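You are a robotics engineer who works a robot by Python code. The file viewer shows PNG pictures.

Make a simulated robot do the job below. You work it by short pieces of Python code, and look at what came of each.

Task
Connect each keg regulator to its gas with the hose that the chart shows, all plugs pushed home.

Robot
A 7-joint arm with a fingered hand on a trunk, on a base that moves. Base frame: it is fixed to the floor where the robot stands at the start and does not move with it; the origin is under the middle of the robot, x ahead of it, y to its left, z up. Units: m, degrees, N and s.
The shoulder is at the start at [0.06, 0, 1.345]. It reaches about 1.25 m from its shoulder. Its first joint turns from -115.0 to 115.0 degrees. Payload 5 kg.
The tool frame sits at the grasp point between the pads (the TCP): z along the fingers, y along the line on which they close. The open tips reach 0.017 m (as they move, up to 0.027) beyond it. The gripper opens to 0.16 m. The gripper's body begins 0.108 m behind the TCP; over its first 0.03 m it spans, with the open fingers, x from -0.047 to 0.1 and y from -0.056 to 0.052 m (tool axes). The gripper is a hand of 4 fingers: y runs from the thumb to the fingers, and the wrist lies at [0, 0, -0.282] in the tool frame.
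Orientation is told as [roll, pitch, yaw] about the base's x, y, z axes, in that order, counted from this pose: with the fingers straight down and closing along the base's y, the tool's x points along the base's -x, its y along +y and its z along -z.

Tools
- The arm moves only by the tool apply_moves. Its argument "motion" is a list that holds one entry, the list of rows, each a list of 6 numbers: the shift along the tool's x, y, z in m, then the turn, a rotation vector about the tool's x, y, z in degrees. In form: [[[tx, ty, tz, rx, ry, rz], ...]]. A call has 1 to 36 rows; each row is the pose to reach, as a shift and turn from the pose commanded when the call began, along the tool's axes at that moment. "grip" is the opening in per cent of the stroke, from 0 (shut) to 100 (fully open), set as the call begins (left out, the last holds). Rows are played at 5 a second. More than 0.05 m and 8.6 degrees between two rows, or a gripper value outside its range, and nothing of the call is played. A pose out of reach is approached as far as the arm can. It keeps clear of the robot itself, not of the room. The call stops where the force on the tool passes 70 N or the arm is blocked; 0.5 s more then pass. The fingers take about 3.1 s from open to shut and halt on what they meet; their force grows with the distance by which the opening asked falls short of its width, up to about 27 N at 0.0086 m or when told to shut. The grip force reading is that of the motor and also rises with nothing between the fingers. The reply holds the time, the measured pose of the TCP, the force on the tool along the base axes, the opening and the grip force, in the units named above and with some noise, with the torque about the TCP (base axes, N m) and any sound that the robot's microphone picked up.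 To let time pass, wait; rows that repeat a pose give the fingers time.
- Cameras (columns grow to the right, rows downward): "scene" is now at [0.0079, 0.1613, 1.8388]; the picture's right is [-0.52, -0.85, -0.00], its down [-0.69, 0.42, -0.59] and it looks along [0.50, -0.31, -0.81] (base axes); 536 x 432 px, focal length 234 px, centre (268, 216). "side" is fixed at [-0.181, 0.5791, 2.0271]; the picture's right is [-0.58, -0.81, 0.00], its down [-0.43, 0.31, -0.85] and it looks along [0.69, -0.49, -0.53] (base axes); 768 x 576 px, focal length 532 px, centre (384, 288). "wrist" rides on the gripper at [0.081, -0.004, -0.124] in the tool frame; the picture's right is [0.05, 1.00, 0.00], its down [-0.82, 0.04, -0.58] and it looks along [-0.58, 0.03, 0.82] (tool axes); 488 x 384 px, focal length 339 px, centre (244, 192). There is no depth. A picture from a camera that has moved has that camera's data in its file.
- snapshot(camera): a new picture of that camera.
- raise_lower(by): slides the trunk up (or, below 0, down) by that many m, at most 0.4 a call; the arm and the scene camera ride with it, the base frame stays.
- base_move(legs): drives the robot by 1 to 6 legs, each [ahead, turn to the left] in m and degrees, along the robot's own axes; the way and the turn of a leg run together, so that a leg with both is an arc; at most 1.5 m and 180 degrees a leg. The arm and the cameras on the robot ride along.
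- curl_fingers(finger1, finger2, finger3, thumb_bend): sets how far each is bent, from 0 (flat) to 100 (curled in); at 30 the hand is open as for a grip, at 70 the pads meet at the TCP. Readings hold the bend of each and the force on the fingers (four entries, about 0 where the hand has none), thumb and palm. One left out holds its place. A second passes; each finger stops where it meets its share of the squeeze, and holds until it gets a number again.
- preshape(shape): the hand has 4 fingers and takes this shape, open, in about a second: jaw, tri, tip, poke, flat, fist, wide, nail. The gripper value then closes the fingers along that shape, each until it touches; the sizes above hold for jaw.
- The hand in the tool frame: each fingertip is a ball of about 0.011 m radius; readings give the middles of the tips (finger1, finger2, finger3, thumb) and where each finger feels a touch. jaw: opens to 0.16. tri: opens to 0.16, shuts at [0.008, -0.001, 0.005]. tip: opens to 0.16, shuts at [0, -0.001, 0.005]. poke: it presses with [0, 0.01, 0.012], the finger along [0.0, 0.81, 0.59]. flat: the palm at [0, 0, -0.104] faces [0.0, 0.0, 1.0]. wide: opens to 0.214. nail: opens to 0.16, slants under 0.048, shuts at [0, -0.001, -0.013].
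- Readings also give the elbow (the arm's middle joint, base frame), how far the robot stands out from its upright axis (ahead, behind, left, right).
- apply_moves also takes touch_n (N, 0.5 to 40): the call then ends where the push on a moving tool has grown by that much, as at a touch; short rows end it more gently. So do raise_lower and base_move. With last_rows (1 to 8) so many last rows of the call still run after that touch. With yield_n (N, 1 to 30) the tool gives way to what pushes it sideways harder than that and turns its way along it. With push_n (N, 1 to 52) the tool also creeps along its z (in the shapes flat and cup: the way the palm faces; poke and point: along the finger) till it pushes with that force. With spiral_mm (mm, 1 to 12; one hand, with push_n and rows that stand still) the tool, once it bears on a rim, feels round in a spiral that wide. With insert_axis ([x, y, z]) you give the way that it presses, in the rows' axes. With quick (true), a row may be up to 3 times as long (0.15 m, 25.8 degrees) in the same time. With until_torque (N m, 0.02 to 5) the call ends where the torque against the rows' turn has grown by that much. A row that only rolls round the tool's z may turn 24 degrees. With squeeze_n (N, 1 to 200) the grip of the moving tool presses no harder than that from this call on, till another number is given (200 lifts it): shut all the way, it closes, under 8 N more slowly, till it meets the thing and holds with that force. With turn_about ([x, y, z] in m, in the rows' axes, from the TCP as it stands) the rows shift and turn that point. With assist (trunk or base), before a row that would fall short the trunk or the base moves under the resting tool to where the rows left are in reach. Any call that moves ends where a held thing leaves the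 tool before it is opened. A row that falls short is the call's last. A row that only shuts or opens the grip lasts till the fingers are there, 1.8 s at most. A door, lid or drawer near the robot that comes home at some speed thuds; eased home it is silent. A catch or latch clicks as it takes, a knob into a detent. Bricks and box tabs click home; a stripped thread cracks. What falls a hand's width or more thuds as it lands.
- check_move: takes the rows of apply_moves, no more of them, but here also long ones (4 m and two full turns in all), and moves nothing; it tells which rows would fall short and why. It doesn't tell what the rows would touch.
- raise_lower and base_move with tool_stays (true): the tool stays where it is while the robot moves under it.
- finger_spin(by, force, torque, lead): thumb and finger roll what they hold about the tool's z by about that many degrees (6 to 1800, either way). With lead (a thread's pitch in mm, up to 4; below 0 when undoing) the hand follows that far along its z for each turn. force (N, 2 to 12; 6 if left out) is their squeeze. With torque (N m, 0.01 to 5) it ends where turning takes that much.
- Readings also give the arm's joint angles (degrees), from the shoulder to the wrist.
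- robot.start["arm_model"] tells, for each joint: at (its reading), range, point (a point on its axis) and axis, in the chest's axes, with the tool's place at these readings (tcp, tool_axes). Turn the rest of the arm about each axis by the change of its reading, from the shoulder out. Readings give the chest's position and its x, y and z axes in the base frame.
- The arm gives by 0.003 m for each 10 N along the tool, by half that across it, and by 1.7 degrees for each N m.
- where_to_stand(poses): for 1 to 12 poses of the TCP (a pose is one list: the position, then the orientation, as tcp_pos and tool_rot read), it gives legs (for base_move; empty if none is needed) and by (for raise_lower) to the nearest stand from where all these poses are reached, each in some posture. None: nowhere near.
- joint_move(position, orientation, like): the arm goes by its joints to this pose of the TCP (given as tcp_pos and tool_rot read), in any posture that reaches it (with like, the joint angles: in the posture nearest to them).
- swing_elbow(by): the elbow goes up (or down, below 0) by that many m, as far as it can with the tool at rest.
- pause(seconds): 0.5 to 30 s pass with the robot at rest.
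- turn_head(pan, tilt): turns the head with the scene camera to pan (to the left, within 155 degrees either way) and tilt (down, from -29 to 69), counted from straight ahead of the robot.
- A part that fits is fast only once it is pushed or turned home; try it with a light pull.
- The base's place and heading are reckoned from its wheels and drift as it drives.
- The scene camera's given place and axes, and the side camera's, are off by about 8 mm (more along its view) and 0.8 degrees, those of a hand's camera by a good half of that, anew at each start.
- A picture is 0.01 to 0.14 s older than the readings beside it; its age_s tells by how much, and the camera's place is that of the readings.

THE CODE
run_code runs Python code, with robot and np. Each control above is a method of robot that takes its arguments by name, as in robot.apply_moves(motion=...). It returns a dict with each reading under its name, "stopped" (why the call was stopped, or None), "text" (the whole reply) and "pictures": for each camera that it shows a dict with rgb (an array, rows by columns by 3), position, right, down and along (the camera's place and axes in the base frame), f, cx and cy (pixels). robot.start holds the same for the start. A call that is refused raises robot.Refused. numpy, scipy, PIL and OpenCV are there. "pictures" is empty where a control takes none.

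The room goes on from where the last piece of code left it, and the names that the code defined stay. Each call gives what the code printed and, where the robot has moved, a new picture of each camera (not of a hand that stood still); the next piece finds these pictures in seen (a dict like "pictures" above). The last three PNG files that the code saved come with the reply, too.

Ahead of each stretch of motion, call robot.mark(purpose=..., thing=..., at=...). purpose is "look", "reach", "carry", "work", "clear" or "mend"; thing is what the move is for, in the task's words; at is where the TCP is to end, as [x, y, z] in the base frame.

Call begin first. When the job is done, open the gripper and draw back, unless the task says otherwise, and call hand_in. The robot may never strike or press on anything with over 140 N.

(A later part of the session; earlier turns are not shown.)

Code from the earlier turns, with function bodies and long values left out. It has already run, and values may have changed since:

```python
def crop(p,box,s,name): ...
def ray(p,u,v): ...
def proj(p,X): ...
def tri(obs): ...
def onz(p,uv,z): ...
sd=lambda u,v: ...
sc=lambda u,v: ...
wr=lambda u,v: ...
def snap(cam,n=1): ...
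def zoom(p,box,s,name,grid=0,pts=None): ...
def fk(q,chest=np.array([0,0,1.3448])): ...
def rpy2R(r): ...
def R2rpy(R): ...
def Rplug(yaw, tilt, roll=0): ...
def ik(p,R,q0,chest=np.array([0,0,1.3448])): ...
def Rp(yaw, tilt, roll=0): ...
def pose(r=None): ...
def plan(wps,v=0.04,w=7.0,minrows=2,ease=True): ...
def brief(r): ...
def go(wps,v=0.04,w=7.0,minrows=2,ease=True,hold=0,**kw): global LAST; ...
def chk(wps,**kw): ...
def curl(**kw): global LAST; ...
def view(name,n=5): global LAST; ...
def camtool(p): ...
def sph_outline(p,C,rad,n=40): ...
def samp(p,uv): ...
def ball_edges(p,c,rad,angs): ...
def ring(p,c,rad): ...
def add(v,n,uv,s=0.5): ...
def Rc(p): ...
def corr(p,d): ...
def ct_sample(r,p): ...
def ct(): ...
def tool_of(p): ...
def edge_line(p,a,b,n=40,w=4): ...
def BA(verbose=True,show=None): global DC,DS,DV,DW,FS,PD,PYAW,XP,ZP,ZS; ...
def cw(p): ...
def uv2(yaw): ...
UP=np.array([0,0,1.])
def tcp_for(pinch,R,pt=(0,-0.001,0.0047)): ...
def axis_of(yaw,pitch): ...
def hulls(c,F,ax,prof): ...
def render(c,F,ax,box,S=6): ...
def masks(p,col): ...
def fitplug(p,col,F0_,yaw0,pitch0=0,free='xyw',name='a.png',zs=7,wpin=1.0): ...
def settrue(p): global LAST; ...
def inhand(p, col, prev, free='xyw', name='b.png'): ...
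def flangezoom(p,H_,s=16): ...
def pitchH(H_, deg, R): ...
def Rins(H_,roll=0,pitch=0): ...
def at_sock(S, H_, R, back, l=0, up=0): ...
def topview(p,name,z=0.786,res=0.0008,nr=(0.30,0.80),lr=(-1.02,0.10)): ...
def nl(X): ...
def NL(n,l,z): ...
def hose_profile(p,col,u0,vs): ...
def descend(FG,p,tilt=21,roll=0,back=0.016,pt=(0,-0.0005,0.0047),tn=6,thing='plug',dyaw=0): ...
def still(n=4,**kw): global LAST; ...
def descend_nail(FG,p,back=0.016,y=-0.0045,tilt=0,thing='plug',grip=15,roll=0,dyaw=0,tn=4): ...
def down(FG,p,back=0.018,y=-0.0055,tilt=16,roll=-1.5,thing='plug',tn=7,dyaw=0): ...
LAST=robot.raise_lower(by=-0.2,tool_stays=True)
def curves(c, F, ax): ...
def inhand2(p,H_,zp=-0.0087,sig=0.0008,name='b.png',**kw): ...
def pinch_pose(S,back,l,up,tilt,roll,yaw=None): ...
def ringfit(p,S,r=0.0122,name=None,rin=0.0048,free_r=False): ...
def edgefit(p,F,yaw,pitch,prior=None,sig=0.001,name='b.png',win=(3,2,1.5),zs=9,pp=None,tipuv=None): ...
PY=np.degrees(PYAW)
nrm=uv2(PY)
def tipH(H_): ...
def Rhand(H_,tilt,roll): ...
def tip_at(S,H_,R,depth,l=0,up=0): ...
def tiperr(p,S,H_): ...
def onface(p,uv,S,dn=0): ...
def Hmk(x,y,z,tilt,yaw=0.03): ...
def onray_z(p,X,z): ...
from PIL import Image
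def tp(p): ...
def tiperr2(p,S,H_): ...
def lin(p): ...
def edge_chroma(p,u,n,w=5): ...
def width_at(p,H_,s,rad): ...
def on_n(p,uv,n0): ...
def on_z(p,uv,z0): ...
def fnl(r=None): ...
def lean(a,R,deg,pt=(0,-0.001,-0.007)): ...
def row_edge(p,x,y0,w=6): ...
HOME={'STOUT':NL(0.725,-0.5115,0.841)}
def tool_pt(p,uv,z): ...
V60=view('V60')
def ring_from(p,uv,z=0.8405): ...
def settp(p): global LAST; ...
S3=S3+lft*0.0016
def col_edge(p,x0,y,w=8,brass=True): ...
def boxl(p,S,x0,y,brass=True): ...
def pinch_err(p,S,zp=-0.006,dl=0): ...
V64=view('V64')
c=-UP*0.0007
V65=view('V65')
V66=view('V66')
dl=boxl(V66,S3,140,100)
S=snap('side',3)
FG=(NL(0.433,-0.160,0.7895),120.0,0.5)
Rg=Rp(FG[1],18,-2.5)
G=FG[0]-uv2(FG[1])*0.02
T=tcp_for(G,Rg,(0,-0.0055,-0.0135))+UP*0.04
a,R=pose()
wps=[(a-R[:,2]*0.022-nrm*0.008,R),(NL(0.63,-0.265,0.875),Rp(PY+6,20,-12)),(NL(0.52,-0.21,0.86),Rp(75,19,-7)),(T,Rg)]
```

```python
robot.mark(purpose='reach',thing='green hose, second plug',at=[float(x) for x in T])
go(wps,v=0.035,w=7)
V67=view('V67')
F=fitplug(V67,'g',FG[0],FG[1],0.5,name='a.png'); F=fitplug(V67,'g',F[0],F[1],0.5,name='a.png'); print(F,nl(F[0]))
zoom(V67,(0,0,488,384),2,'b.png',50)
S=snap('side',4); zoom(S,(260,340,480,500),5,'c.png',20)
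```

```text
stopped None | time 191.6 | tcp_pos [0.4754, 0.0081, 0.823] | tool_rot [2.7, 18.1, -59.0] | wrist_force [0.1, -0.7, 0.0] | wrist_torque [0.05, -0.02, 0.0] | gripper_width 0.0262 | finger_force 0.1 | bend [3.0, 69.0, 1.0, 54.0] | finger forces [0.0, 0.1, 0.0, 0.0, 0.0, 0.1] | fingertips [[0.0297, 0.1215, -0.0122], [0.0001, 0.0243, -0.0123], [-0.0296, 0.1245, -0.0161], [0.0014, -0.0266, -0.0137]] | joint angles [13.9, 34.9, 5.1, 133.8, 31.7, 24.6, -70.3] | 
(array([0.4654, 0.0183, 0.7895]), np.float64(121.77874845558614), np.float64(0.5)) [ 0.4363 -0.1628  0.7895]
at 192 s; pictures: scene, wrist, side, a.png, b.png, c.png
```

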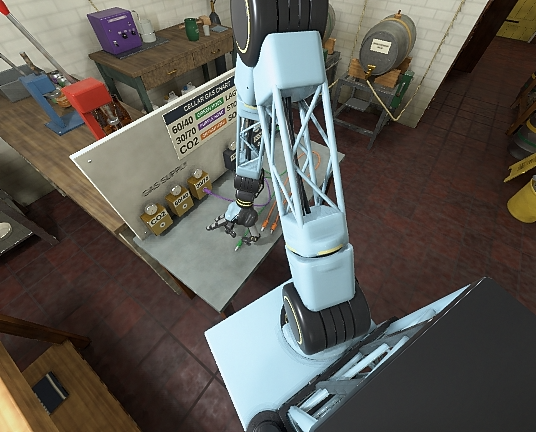

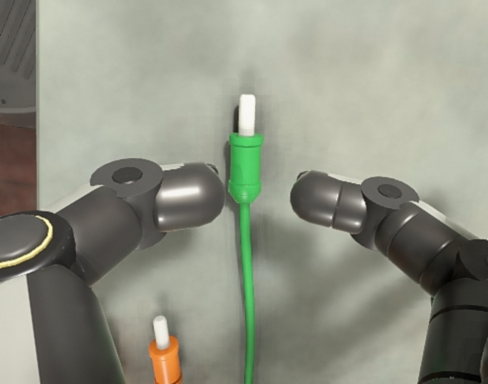

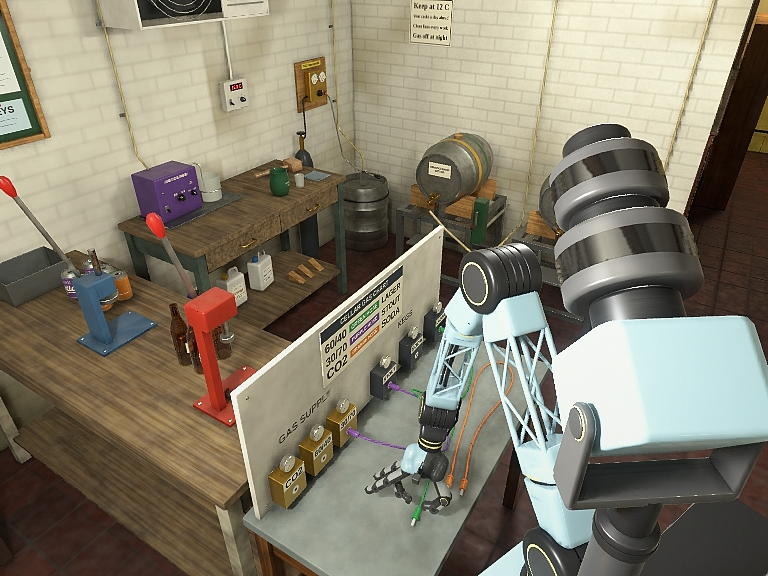

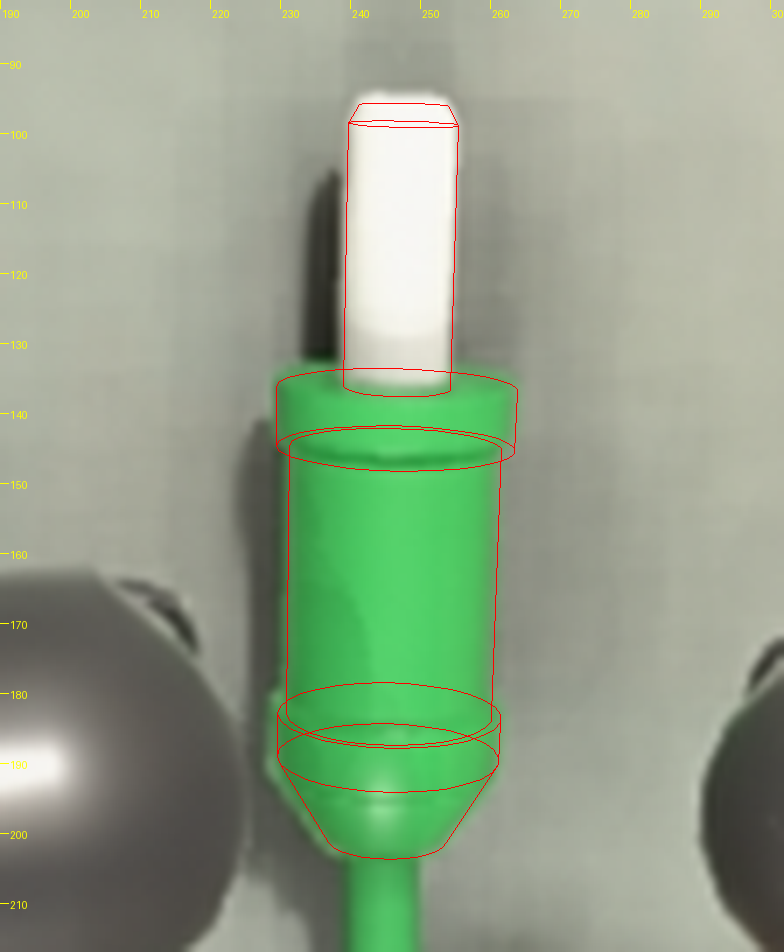

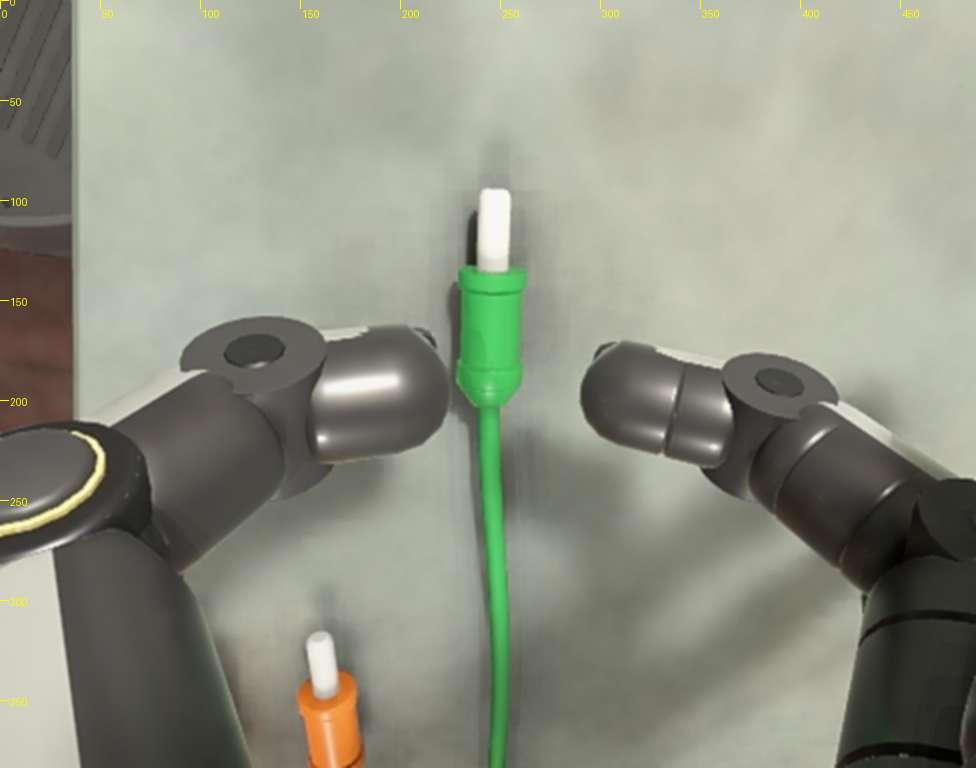

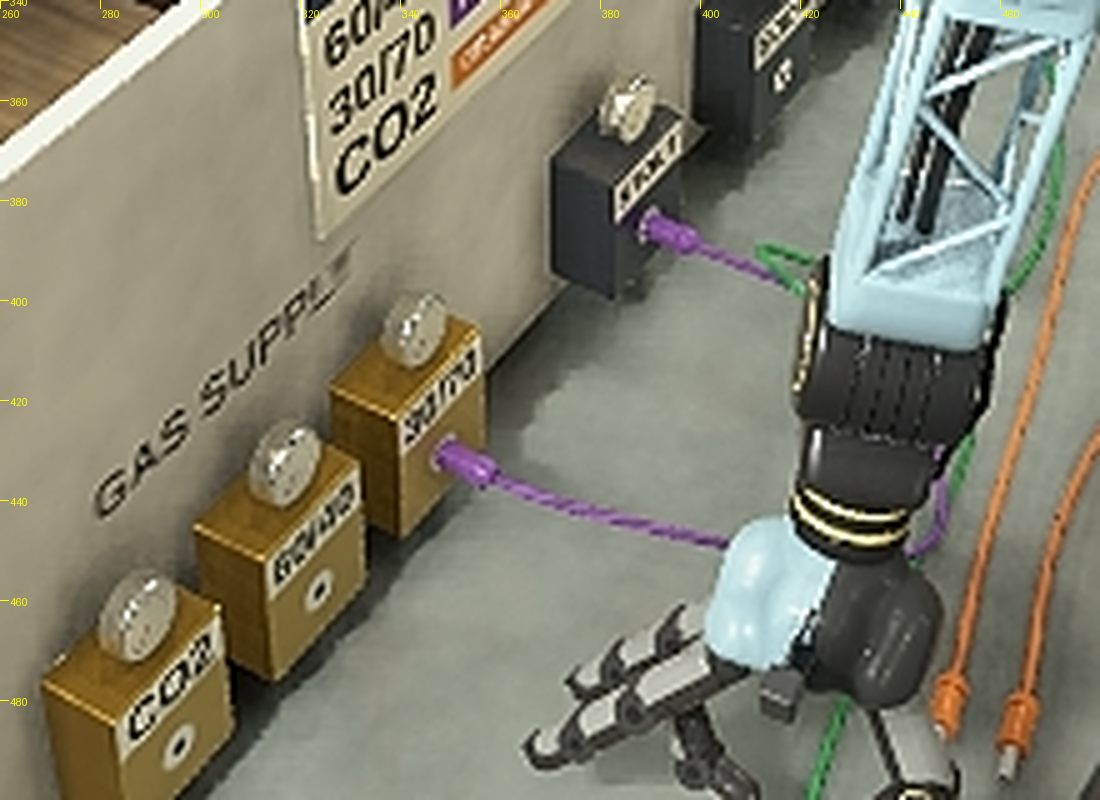

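```python
FG=F
a,R=settp(V67); off=a-tool_of(V67)[0]; print(off)
Rg=Rp(FG[1],18,-2.5); G=FG[0]+off*np.array([1,1,0])-uv2(FG[1])*0.0192; G[2]=0.7935; T=tcp_for(G,Rg,(0,-0.0045,-0.0135))
robot.mark(purpose='reach',thing='green hose, second plug',at=[float(x) for x in T])
go([(T+UP*0.02,Rg),(T-UP*0.008,Rg)],v=0.004,touch_n=7,ease=False)
V68=view('V68'); a,R=tool_of(V68)
F=fitplug(V68,'g',FG[0],FG[1],0.5,name='a.png'); print(F,nl(F[0]),R.T@(F[0]-a),R.T@axis_of(F[1],F[2]))
```

```text
[ 0.0006 -0.0001  0.0002]
stopped stopped in row 13: the force on the tool changed by as much as was asked; the commanded pose now lies on the row's line, as far along as the tool got | time 194.6 | tcp_pos [0.4777, 0.0093, 0.7817] | tool_rot [2.7, 18.1, -57.8] | wrist_force [-0.5, 0.5, 1.0] | wrist_torque [-0.02, 0.01, 0.01] | gripper_width 0.0262 | finger_force 0.1 | bend [3.0, 69.0, 1.0, 54.0] | finger forces [0.0, 0.0, 0.1, 0.0, 0.7, 0.0] | fingertips [[0.0297, 0.1215, -0.0122], [0.0001, 0.0243, -0.0123], [-0.0296, 0.1245, -0.0161], [-0.0001, -0.0245, -0.0137]] | joint angles [15.2, 40.5, 6.9, 132.1, 31.6, 20.8, -72.4] | 
  >> touch: [-, -, -, [-0.0085, -0.0172, -0.0018]]
  >> stopped in row 13: the force on the tool changed by as much as was asked; the commanded pose now lies on the row's line, as far along as the tool got
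(array([0.4679, 0.0193, 0.7895]), np.float64(119.16129609596553), np.float64(0.5)) [ 0.4391 -0.1628  0.7895] [ 0.0159 -0.0029 -0.0026] [0.9514 0.0408 0.3053]
at 195 s; pictures: scene, wrist, side, a.png
```

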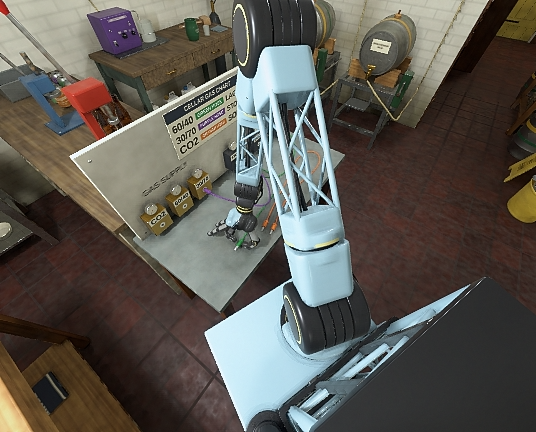

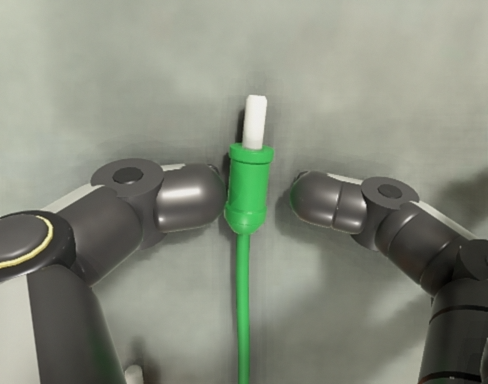

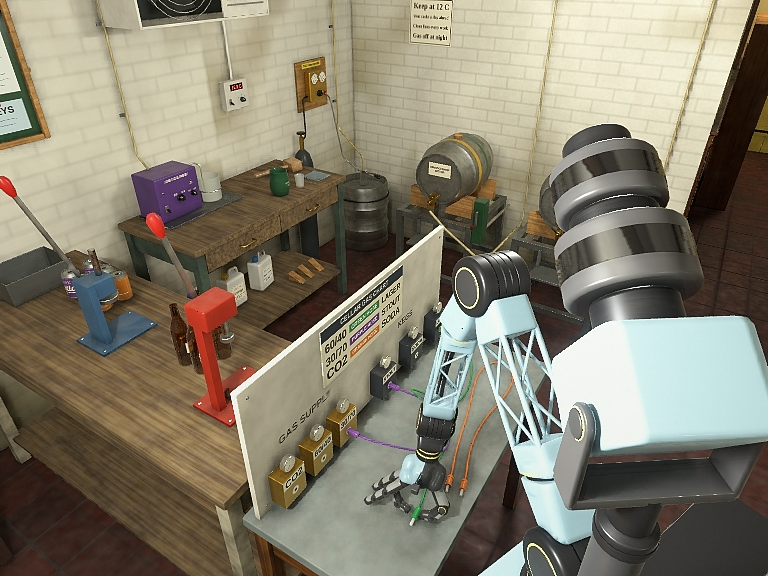

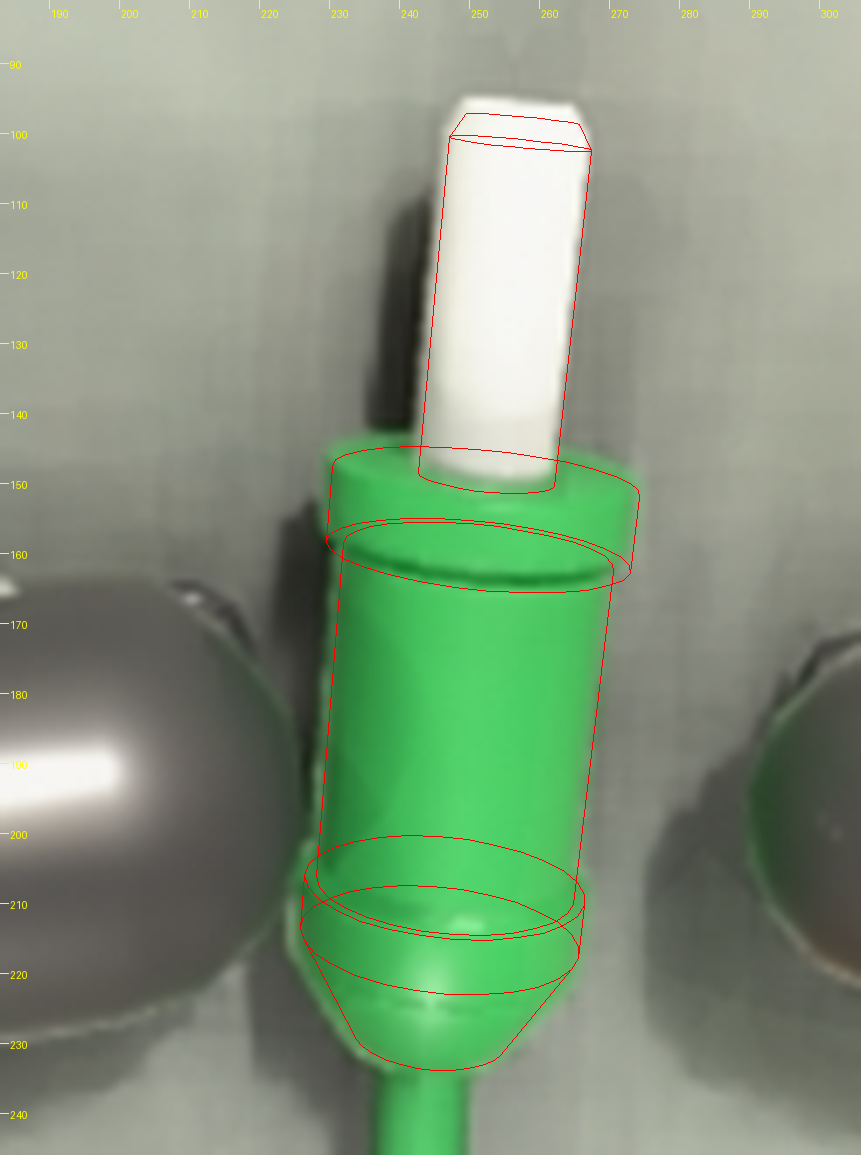

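```python
settp(V68)
still(7,grip=0,push_n=3)
V69=view('V69')
H69=inhand2(V69,Hmk(0.0175,-0.0008,-0.0038,16.5),zp=None,name=None)
curl(finger1=33)
V70=view('V70')
H70=inhand2(V70,H69,zp=None,name='a.png')
ims=[zoom(v,(180,80,330,250),4,None,20) for v in (V69,V70)]
W=Image.new('RGB',(sum(i.width for i in ims),ims[0].height)); x=0
for i in ims: W.paste(i,(x,0)); x+=i.width
W.save('b.png')
```

```text
stopped None | time 197.4 | tcp_pos [0.4788, 0.0095, 0.7811] | tool_rot [3.3, 17.5, -57.6] | wrist_force [1.8, 1.3, 3.0] | wrist_torque [0.16, -0.45, 0.05] | gripper_width 0.0105 | finger_force 26.8 | bend [23.0, 73.0, 6.0, 58.0] | finger forces [0.0, 21.5, 3.9, 0.0, 20.5, 0.1] | fingertips [[0.03, 0.0985, 0.0029], [0.0002, 0.0152, -0.0124], [-0.0297, 0.1209, -0.0105], [0.0004, -0.018, -0.0153]] | joint angles [15.9, 40.4, 7.6, 132.5, 32.0, 19.6, -73.0] | 
  >> mean force: [1.85, 0.71, 3.97]
  >> touch: [-, [0.0012, 0.0078, -0.009], [-0.033, 0.1186, -0.0023], [-0.0011, -0.0084, -0.0113]]
edgefit [0.4705 0.021  0.7897] [119.9   1. ] sd [0.15 0.08 0.64 0.3  0.47] rms 1.13 n 42
  in hand [ 0.0169 -0.0001 -0.0033] [0.9571 0.03   0.2881] tilt 16.8 at pinch [ 0.     -0.0006 -0.0083] tip [0.0363 0.0005 0.0026]
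stopped None | time 198.3 | tcp_pos [0.4787, 0.0095, 0.7811] | tool_rot [3.3, 17.5, -57.6] | wrist_force [1.7, 0.9, 3.7] | wrist_torque [0.14, -0.44, 0.03] | gripper_width 0.0998 | finger_force 23.3 | bend [30.0, 73.0, 6.0, 58.0] | finger forces [0.0, 21.8, 4.0, 0.0, 20.8, 0.0] | fingertips [[0.0294, 0.0904, 0.0045], [0.0002, 0.0152, -0.0124], [-0.0297, 0.1209, -0.0105], [0.0004, -0.018, -0.0153]] | joint angles [15.9, 40.4, 7.6, 132.5, 32.0, 19.6, -73.0] | 
  >> mean force: [1.57, 0.75, 3.45]
  >> touch: [-, [0.001, 0.0071, -0.0086], [-0.033, 0.119, -0.002], [-0.0013, -0.0088, -0.012]]
edgefit [0.4705 0.021  0.7899] [119.9   0.9] sd [0.15 0.08 0.64 0.3  0.45] rms 1.16 n 42
  in hand [ 0.0169 -0.0001 -0.0033] [0.9566 0.0294 0.2901] tilt 16.9 at pinch [ 0.     -0.0006 -0.0084] tip [0.0364 0.0005 0.0026]
at 198 s; pictures: scene, wrist, side, a.png, b.png
```

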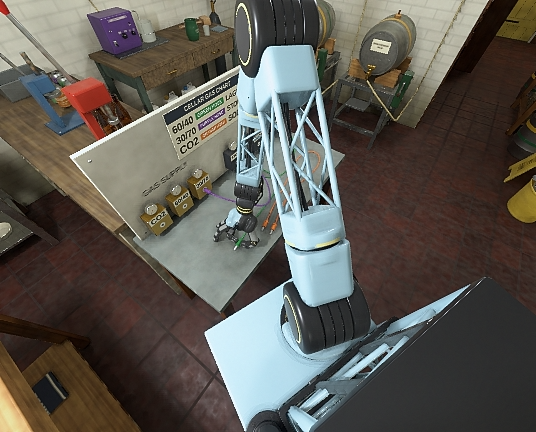

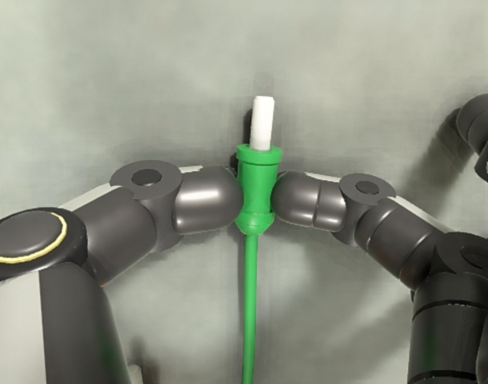

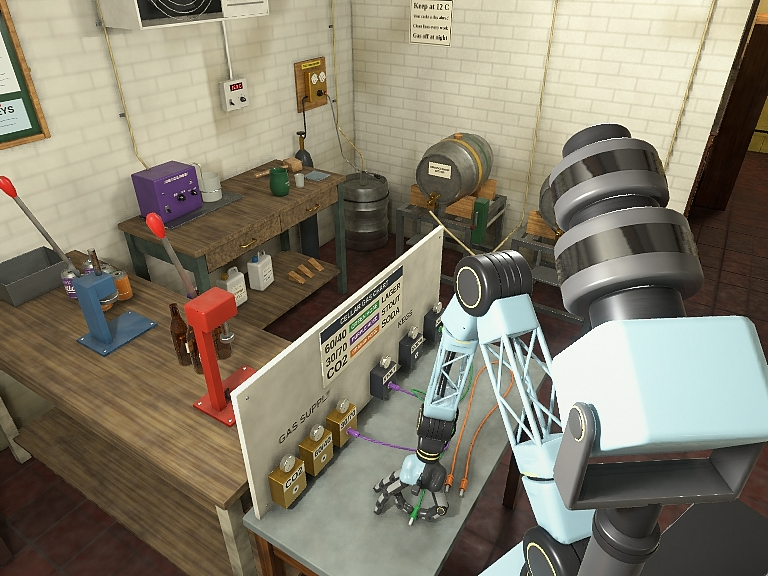

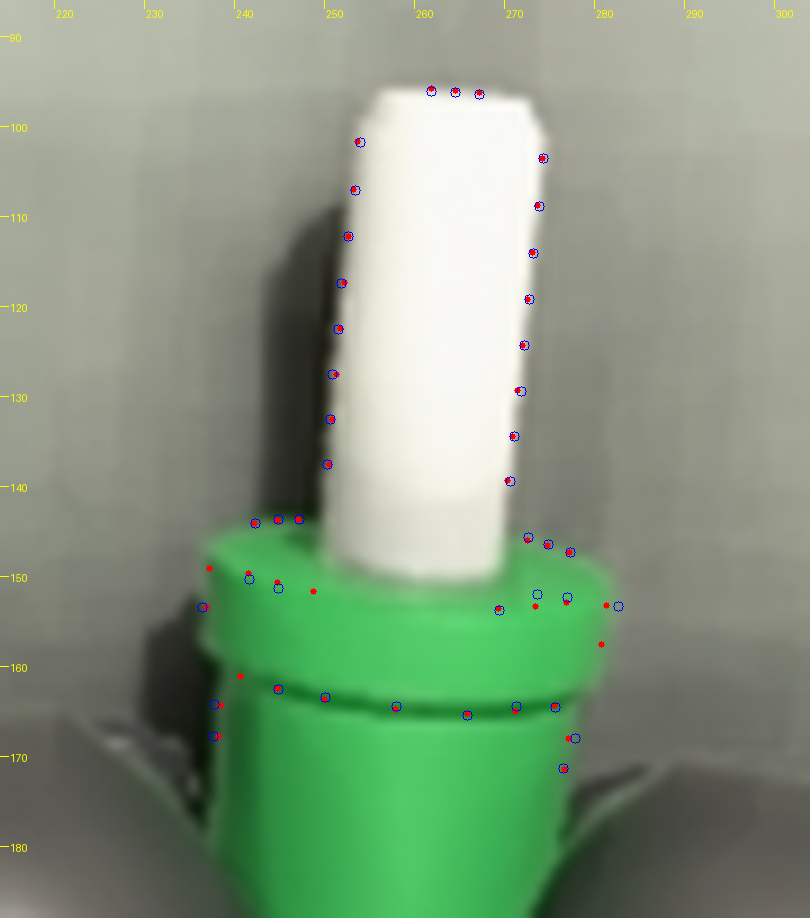

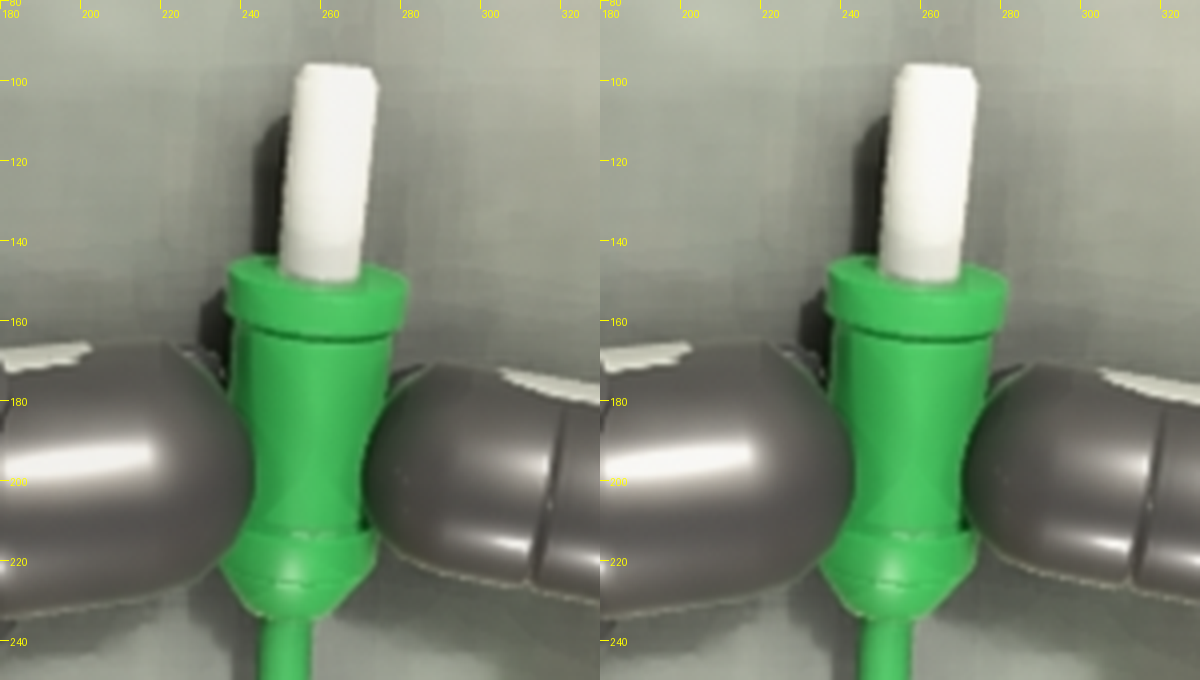

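```python
S6=NL(0.7275,-0.161,0.8405)
print('right face of 60/40 seen from 30/70:',[on_z(V66,uv,0.9055).round(4) for uv in [(54,30),(30,13)]], on_n(V60,(69,14),0.7275))
a,R=settp(V70)
Hg=Hmk(0.0175,-0.0012,-0.004,13,-0.01)
Ri=Rhand(Hg,17,-21)
w1=tip_at(S6,Hg,Ri,-0.021)
wps=[(a+UP*0.022,R),(NL(0.47,-0.165,0.825),Rp(98,18,-6)),(NL(0.56,-0.155,0.838),Rp(52,17,-14)),w1]
print(nl(w1[0])); chk(wps,v=0.016,w=4.2)
```

```text
right face of 60/40 seen from 30/70: [array([ 0.7593, -0.2245,  0.9055]), array([ 0.7618, -0.2211,  0.9055])] [ 0.7275 -0.2029  0.8126]
[ 0.6707 -0.1657  0.8312]
every row is in reach
fingertips at the last pose, as now bent (base frame): [[0.742, 0.041, 0.863], [0.683, 0.096, 0.843], [0.695, -0.009, 0.872], [0.67, 0.125, 0.834]]
at 198 s; pictures: scene, wrist, side
```

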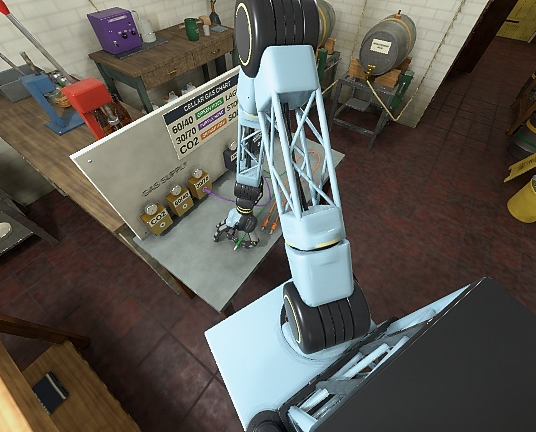

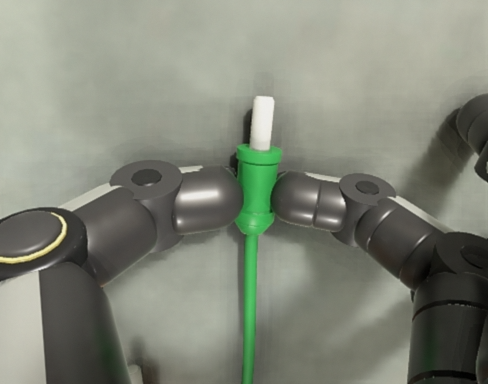

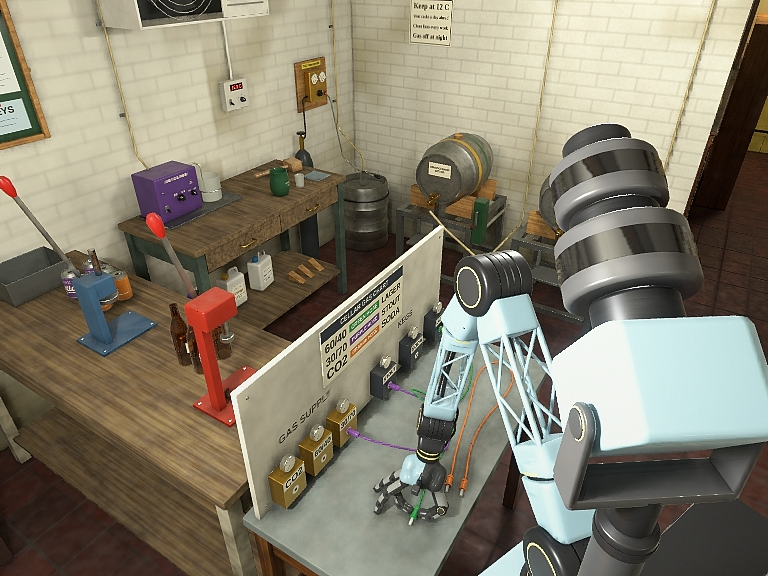

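```python
robot.mark(purpose='carry',thing='green hose, second plug',at=[float(x) for x in w1[0]])
go(wps,v=0.016,w=4.2)
print(LAST['finger forces'])
V71=view('V71')
zoom(V71,(0,0,488,384),2,'a.png',50)
```

```text
stopped None | time 204.3 | tcp_pos [0.6824, 0.1062, 0.829] | tool_rot [21.7, 15.6, -151.6] | wrist_force [0.0, 0.0, -0.3] | wrist_torque [0.01, 0.04, 0.0] | gripper_width 0.0943 | finger_force 20.4 | bend [33.0, 73.0, 12.0, 58.0] | finger forces [0.1, 21.1, 0.0, 0.0, 20.2, 0.1] | fingertips [[0.0299, 0.0845, 0.0059], [0.0002, 0.0152, -0.0124], [-0.0293, 0.113, -0.0049], [0.0004, -0.018, -0.0153]] | joint angles [21.5, 53.0, 48.1, 122.1, 77.1, -51.5, -15.1] | 
  >> touch: [-, [0.0009, 0.0079, -0.0088], -, [-0.0016, -0.0096, -0.0118]]
[0.1, 21.1, 0.0, 0.0, 20.2, 0.1]
at 205 s; pictures: scene, wrist, side, a.png
```

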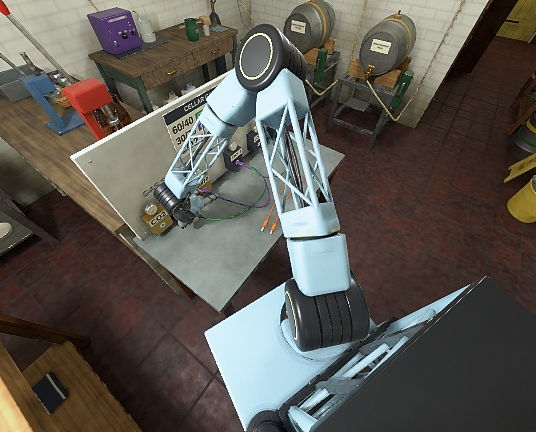

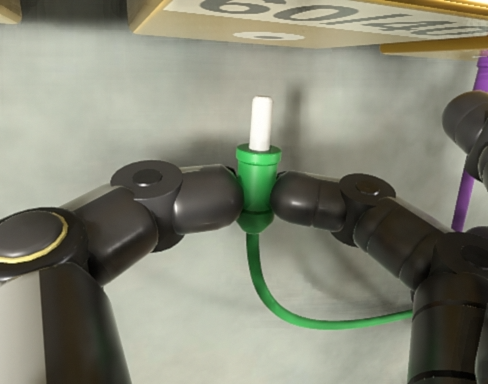

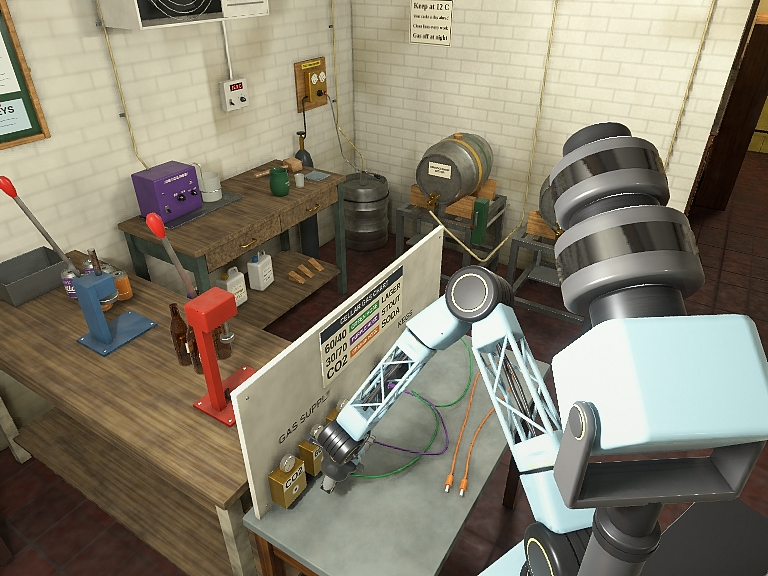

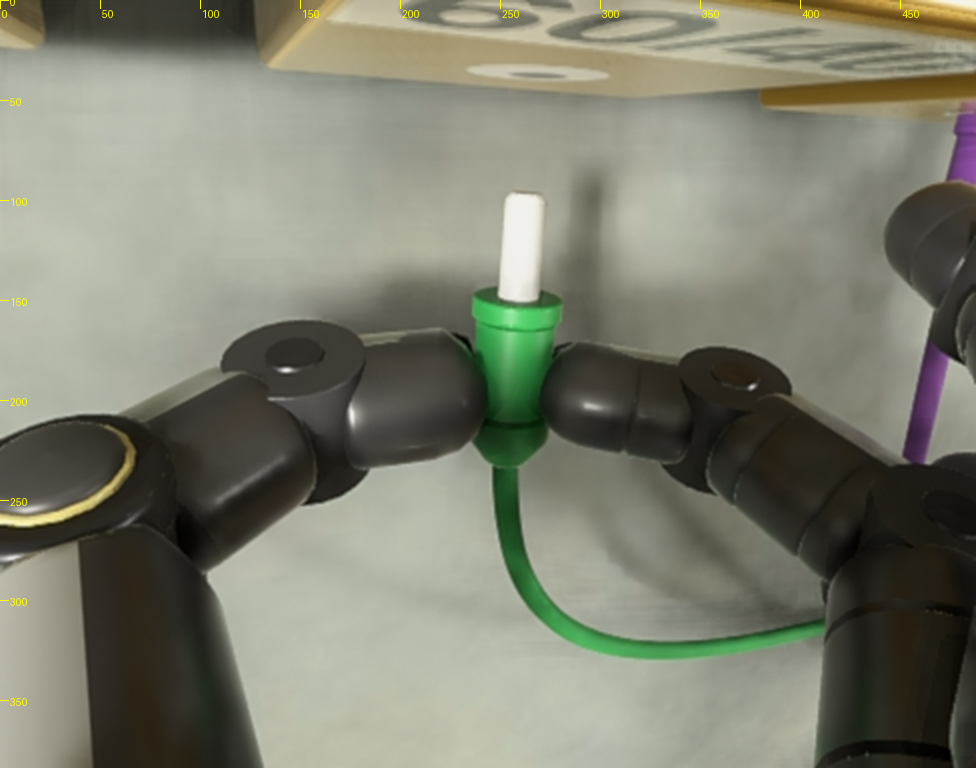

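```python
curl(finger1=43)
V72=view('V72')
Hg=inhand2(V72,H70,zp=-0.0083,sig=0.0005,name='b.png')
Hg_=inhand2(V72,H70,zp=None,name=None)
zoom(V72,(220,0,488,240),4,'a.png',20)
zoom(V72,(220,20,320,60),12,'c.png',10)
```

```text
stopped None | time 205.9 | tcp_pos [0.6821, 0.1057, 0.829] | tool_rot [21.7, 15.7, -151.6] | wrist_force [-0.2, 0.2, 0.2] | wrist_torque [0.0, 0.0, -0.04] | gripper_width 0.0757 | finger_force 0.1 | bend [40.0, 78.0, 12.0, 58.0] | finger forces [0.0, 0.1, 0.0, 0.0, 0.0, 0.0] | fingertips [[0.0303, 0.0699, 0.0067], [-0.0002, 0.0053, -0.0169], [-0.0293, 0.113, -0.0049], [0.0009, -0.0119, -0.0164]] | joint angles [21.5, 53.0, 48.1, 122.2, 76.9, -51.5, -15.0] | 
  >> mean force: [-0.19, -0.17, -0.08]
edgefit [0.6601 0.2031 0.7858] [11.4 -6.6] sd [0.01 0.21 0.42 0.13 0.01] rms 0.0 n 0
  in hand [ 0.0144 -0.1066  0.0079] [0.8836 0.1327 0.449 ] tilt 26.9 at pinch [ 0.     -0.1087  0.0006] tip [ 0.0323 -0.1039  0.017 ]
edgefit [ 0.7429 -0.0777  0.836 ] [98.3 26.4] sd [ 7.77  2.52  2.76 12.51  5.9 ] rms 0.0 n 2
  in hand [-0.0301  0.1835  0.0537] [ 0.4158 -0.6538 -0.6322] tilt -56.7 at pinch [0.     0.1362 0.008 ] tip [-0.0216  0.1702  0.0409]
at 206 s; pictures: scene, wrist, side, b.png, a.png, c.png
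```

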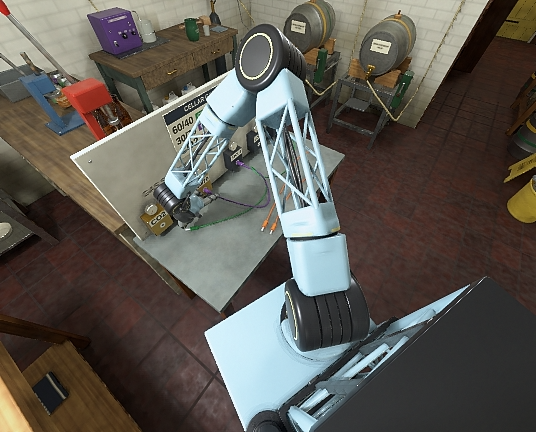

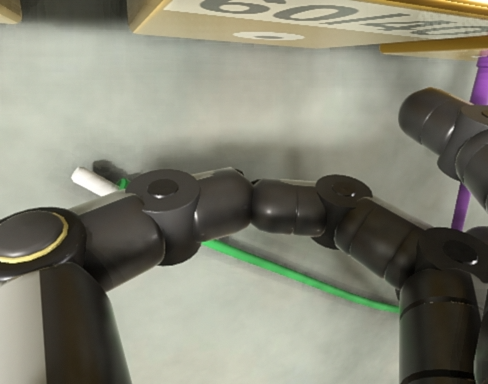

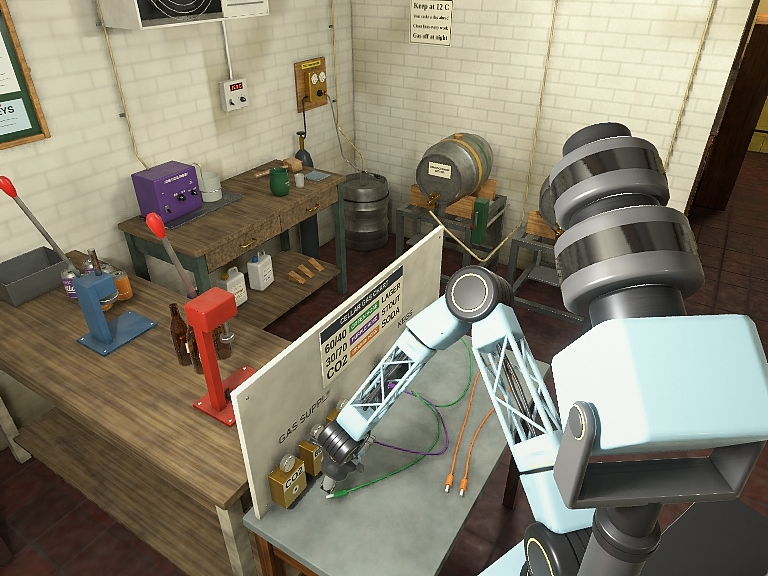

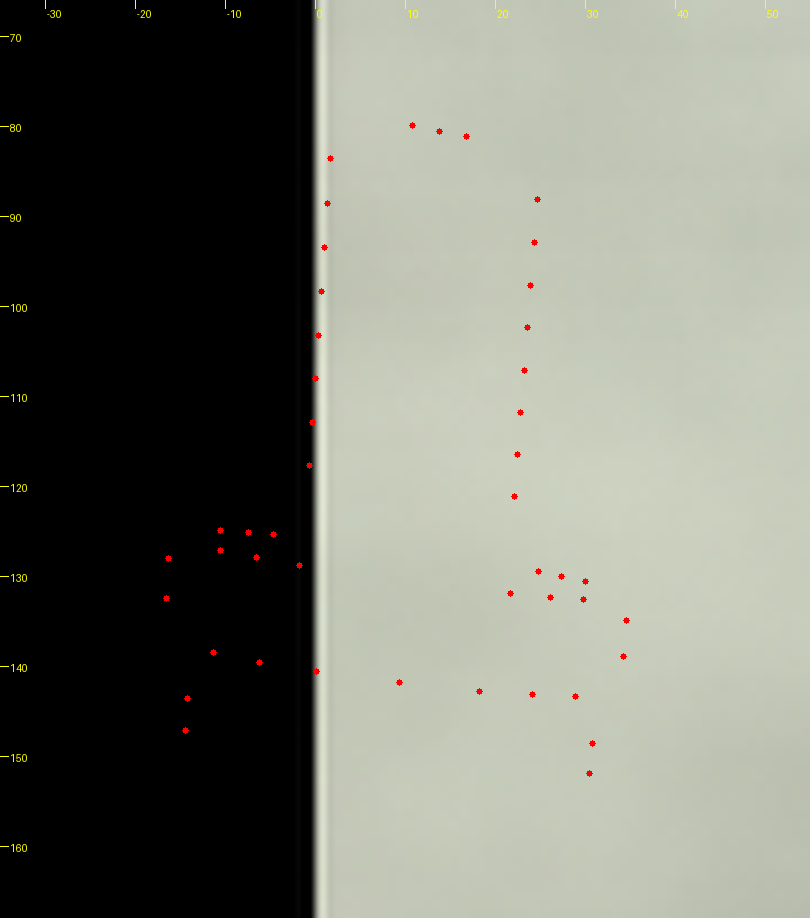

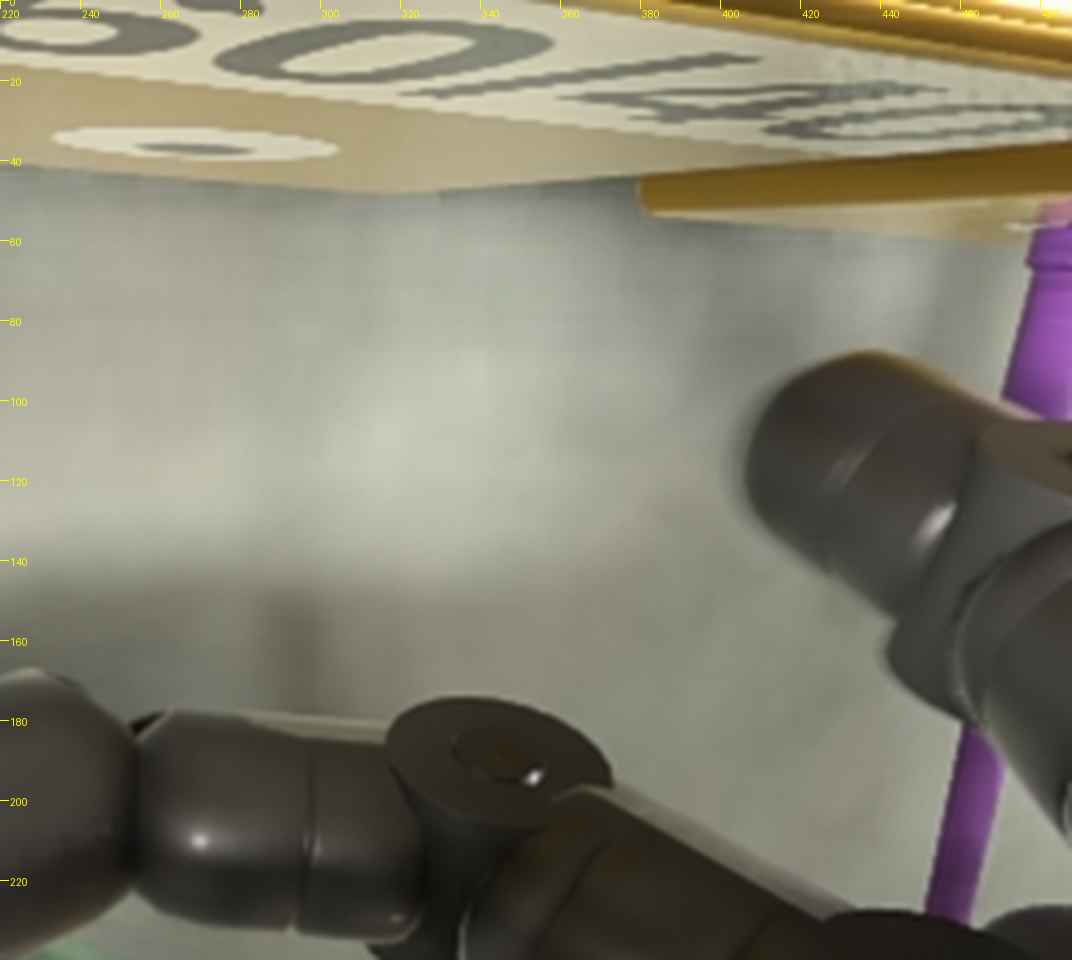

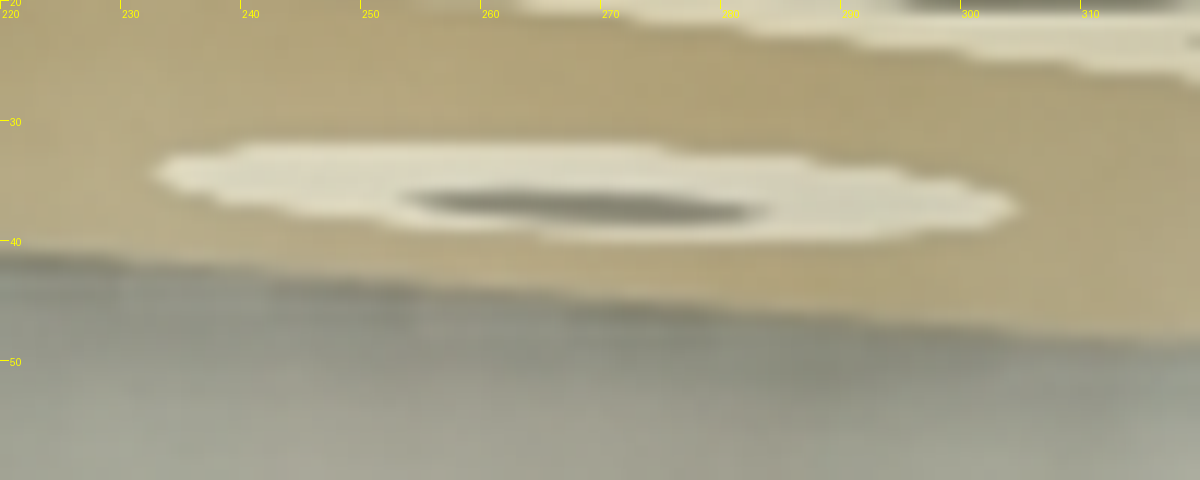

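```python
for uv in [(74,175),(118,193),(205,243),(300,280),(395,308)]: print(uv,on_z(V72,uv,0.7895 if uv[0]<200 else 0.784).round(4))
S=snap('side',4); T=topview(corr(S,DS),'b.png'); zoom(S,(290,440,420,530),8,'c.png',10)
print(ring_from(V72,(268.3,36)))
```

```text
(74, 175) [ 0.6662 -0.0901  0.7895]
(118, 193) [ 0.6556 -0.1084  0.7895]
(205, 243) [ 0.618  -0.1542  0.784 ]
(300, 280) [ 0.5781 -0.2232  0.784 ]
(395, 308) [ 0.5297 -0.3217  0.784 ]
ring [0.7318 0.1328 0.8428] n 29 rms 0.95
guess [ 0.7266 -0.1611  0.8405] fit [ 0.7263 -0.1601  0.8428] on z [ 0.7265 -0.1612  0.8405] tcp frame [ 0.7263 -0.1612  0.842 ]
[0.7322 0.1317 0.8405]
at 206 s; pictures: b.png, c.png
```

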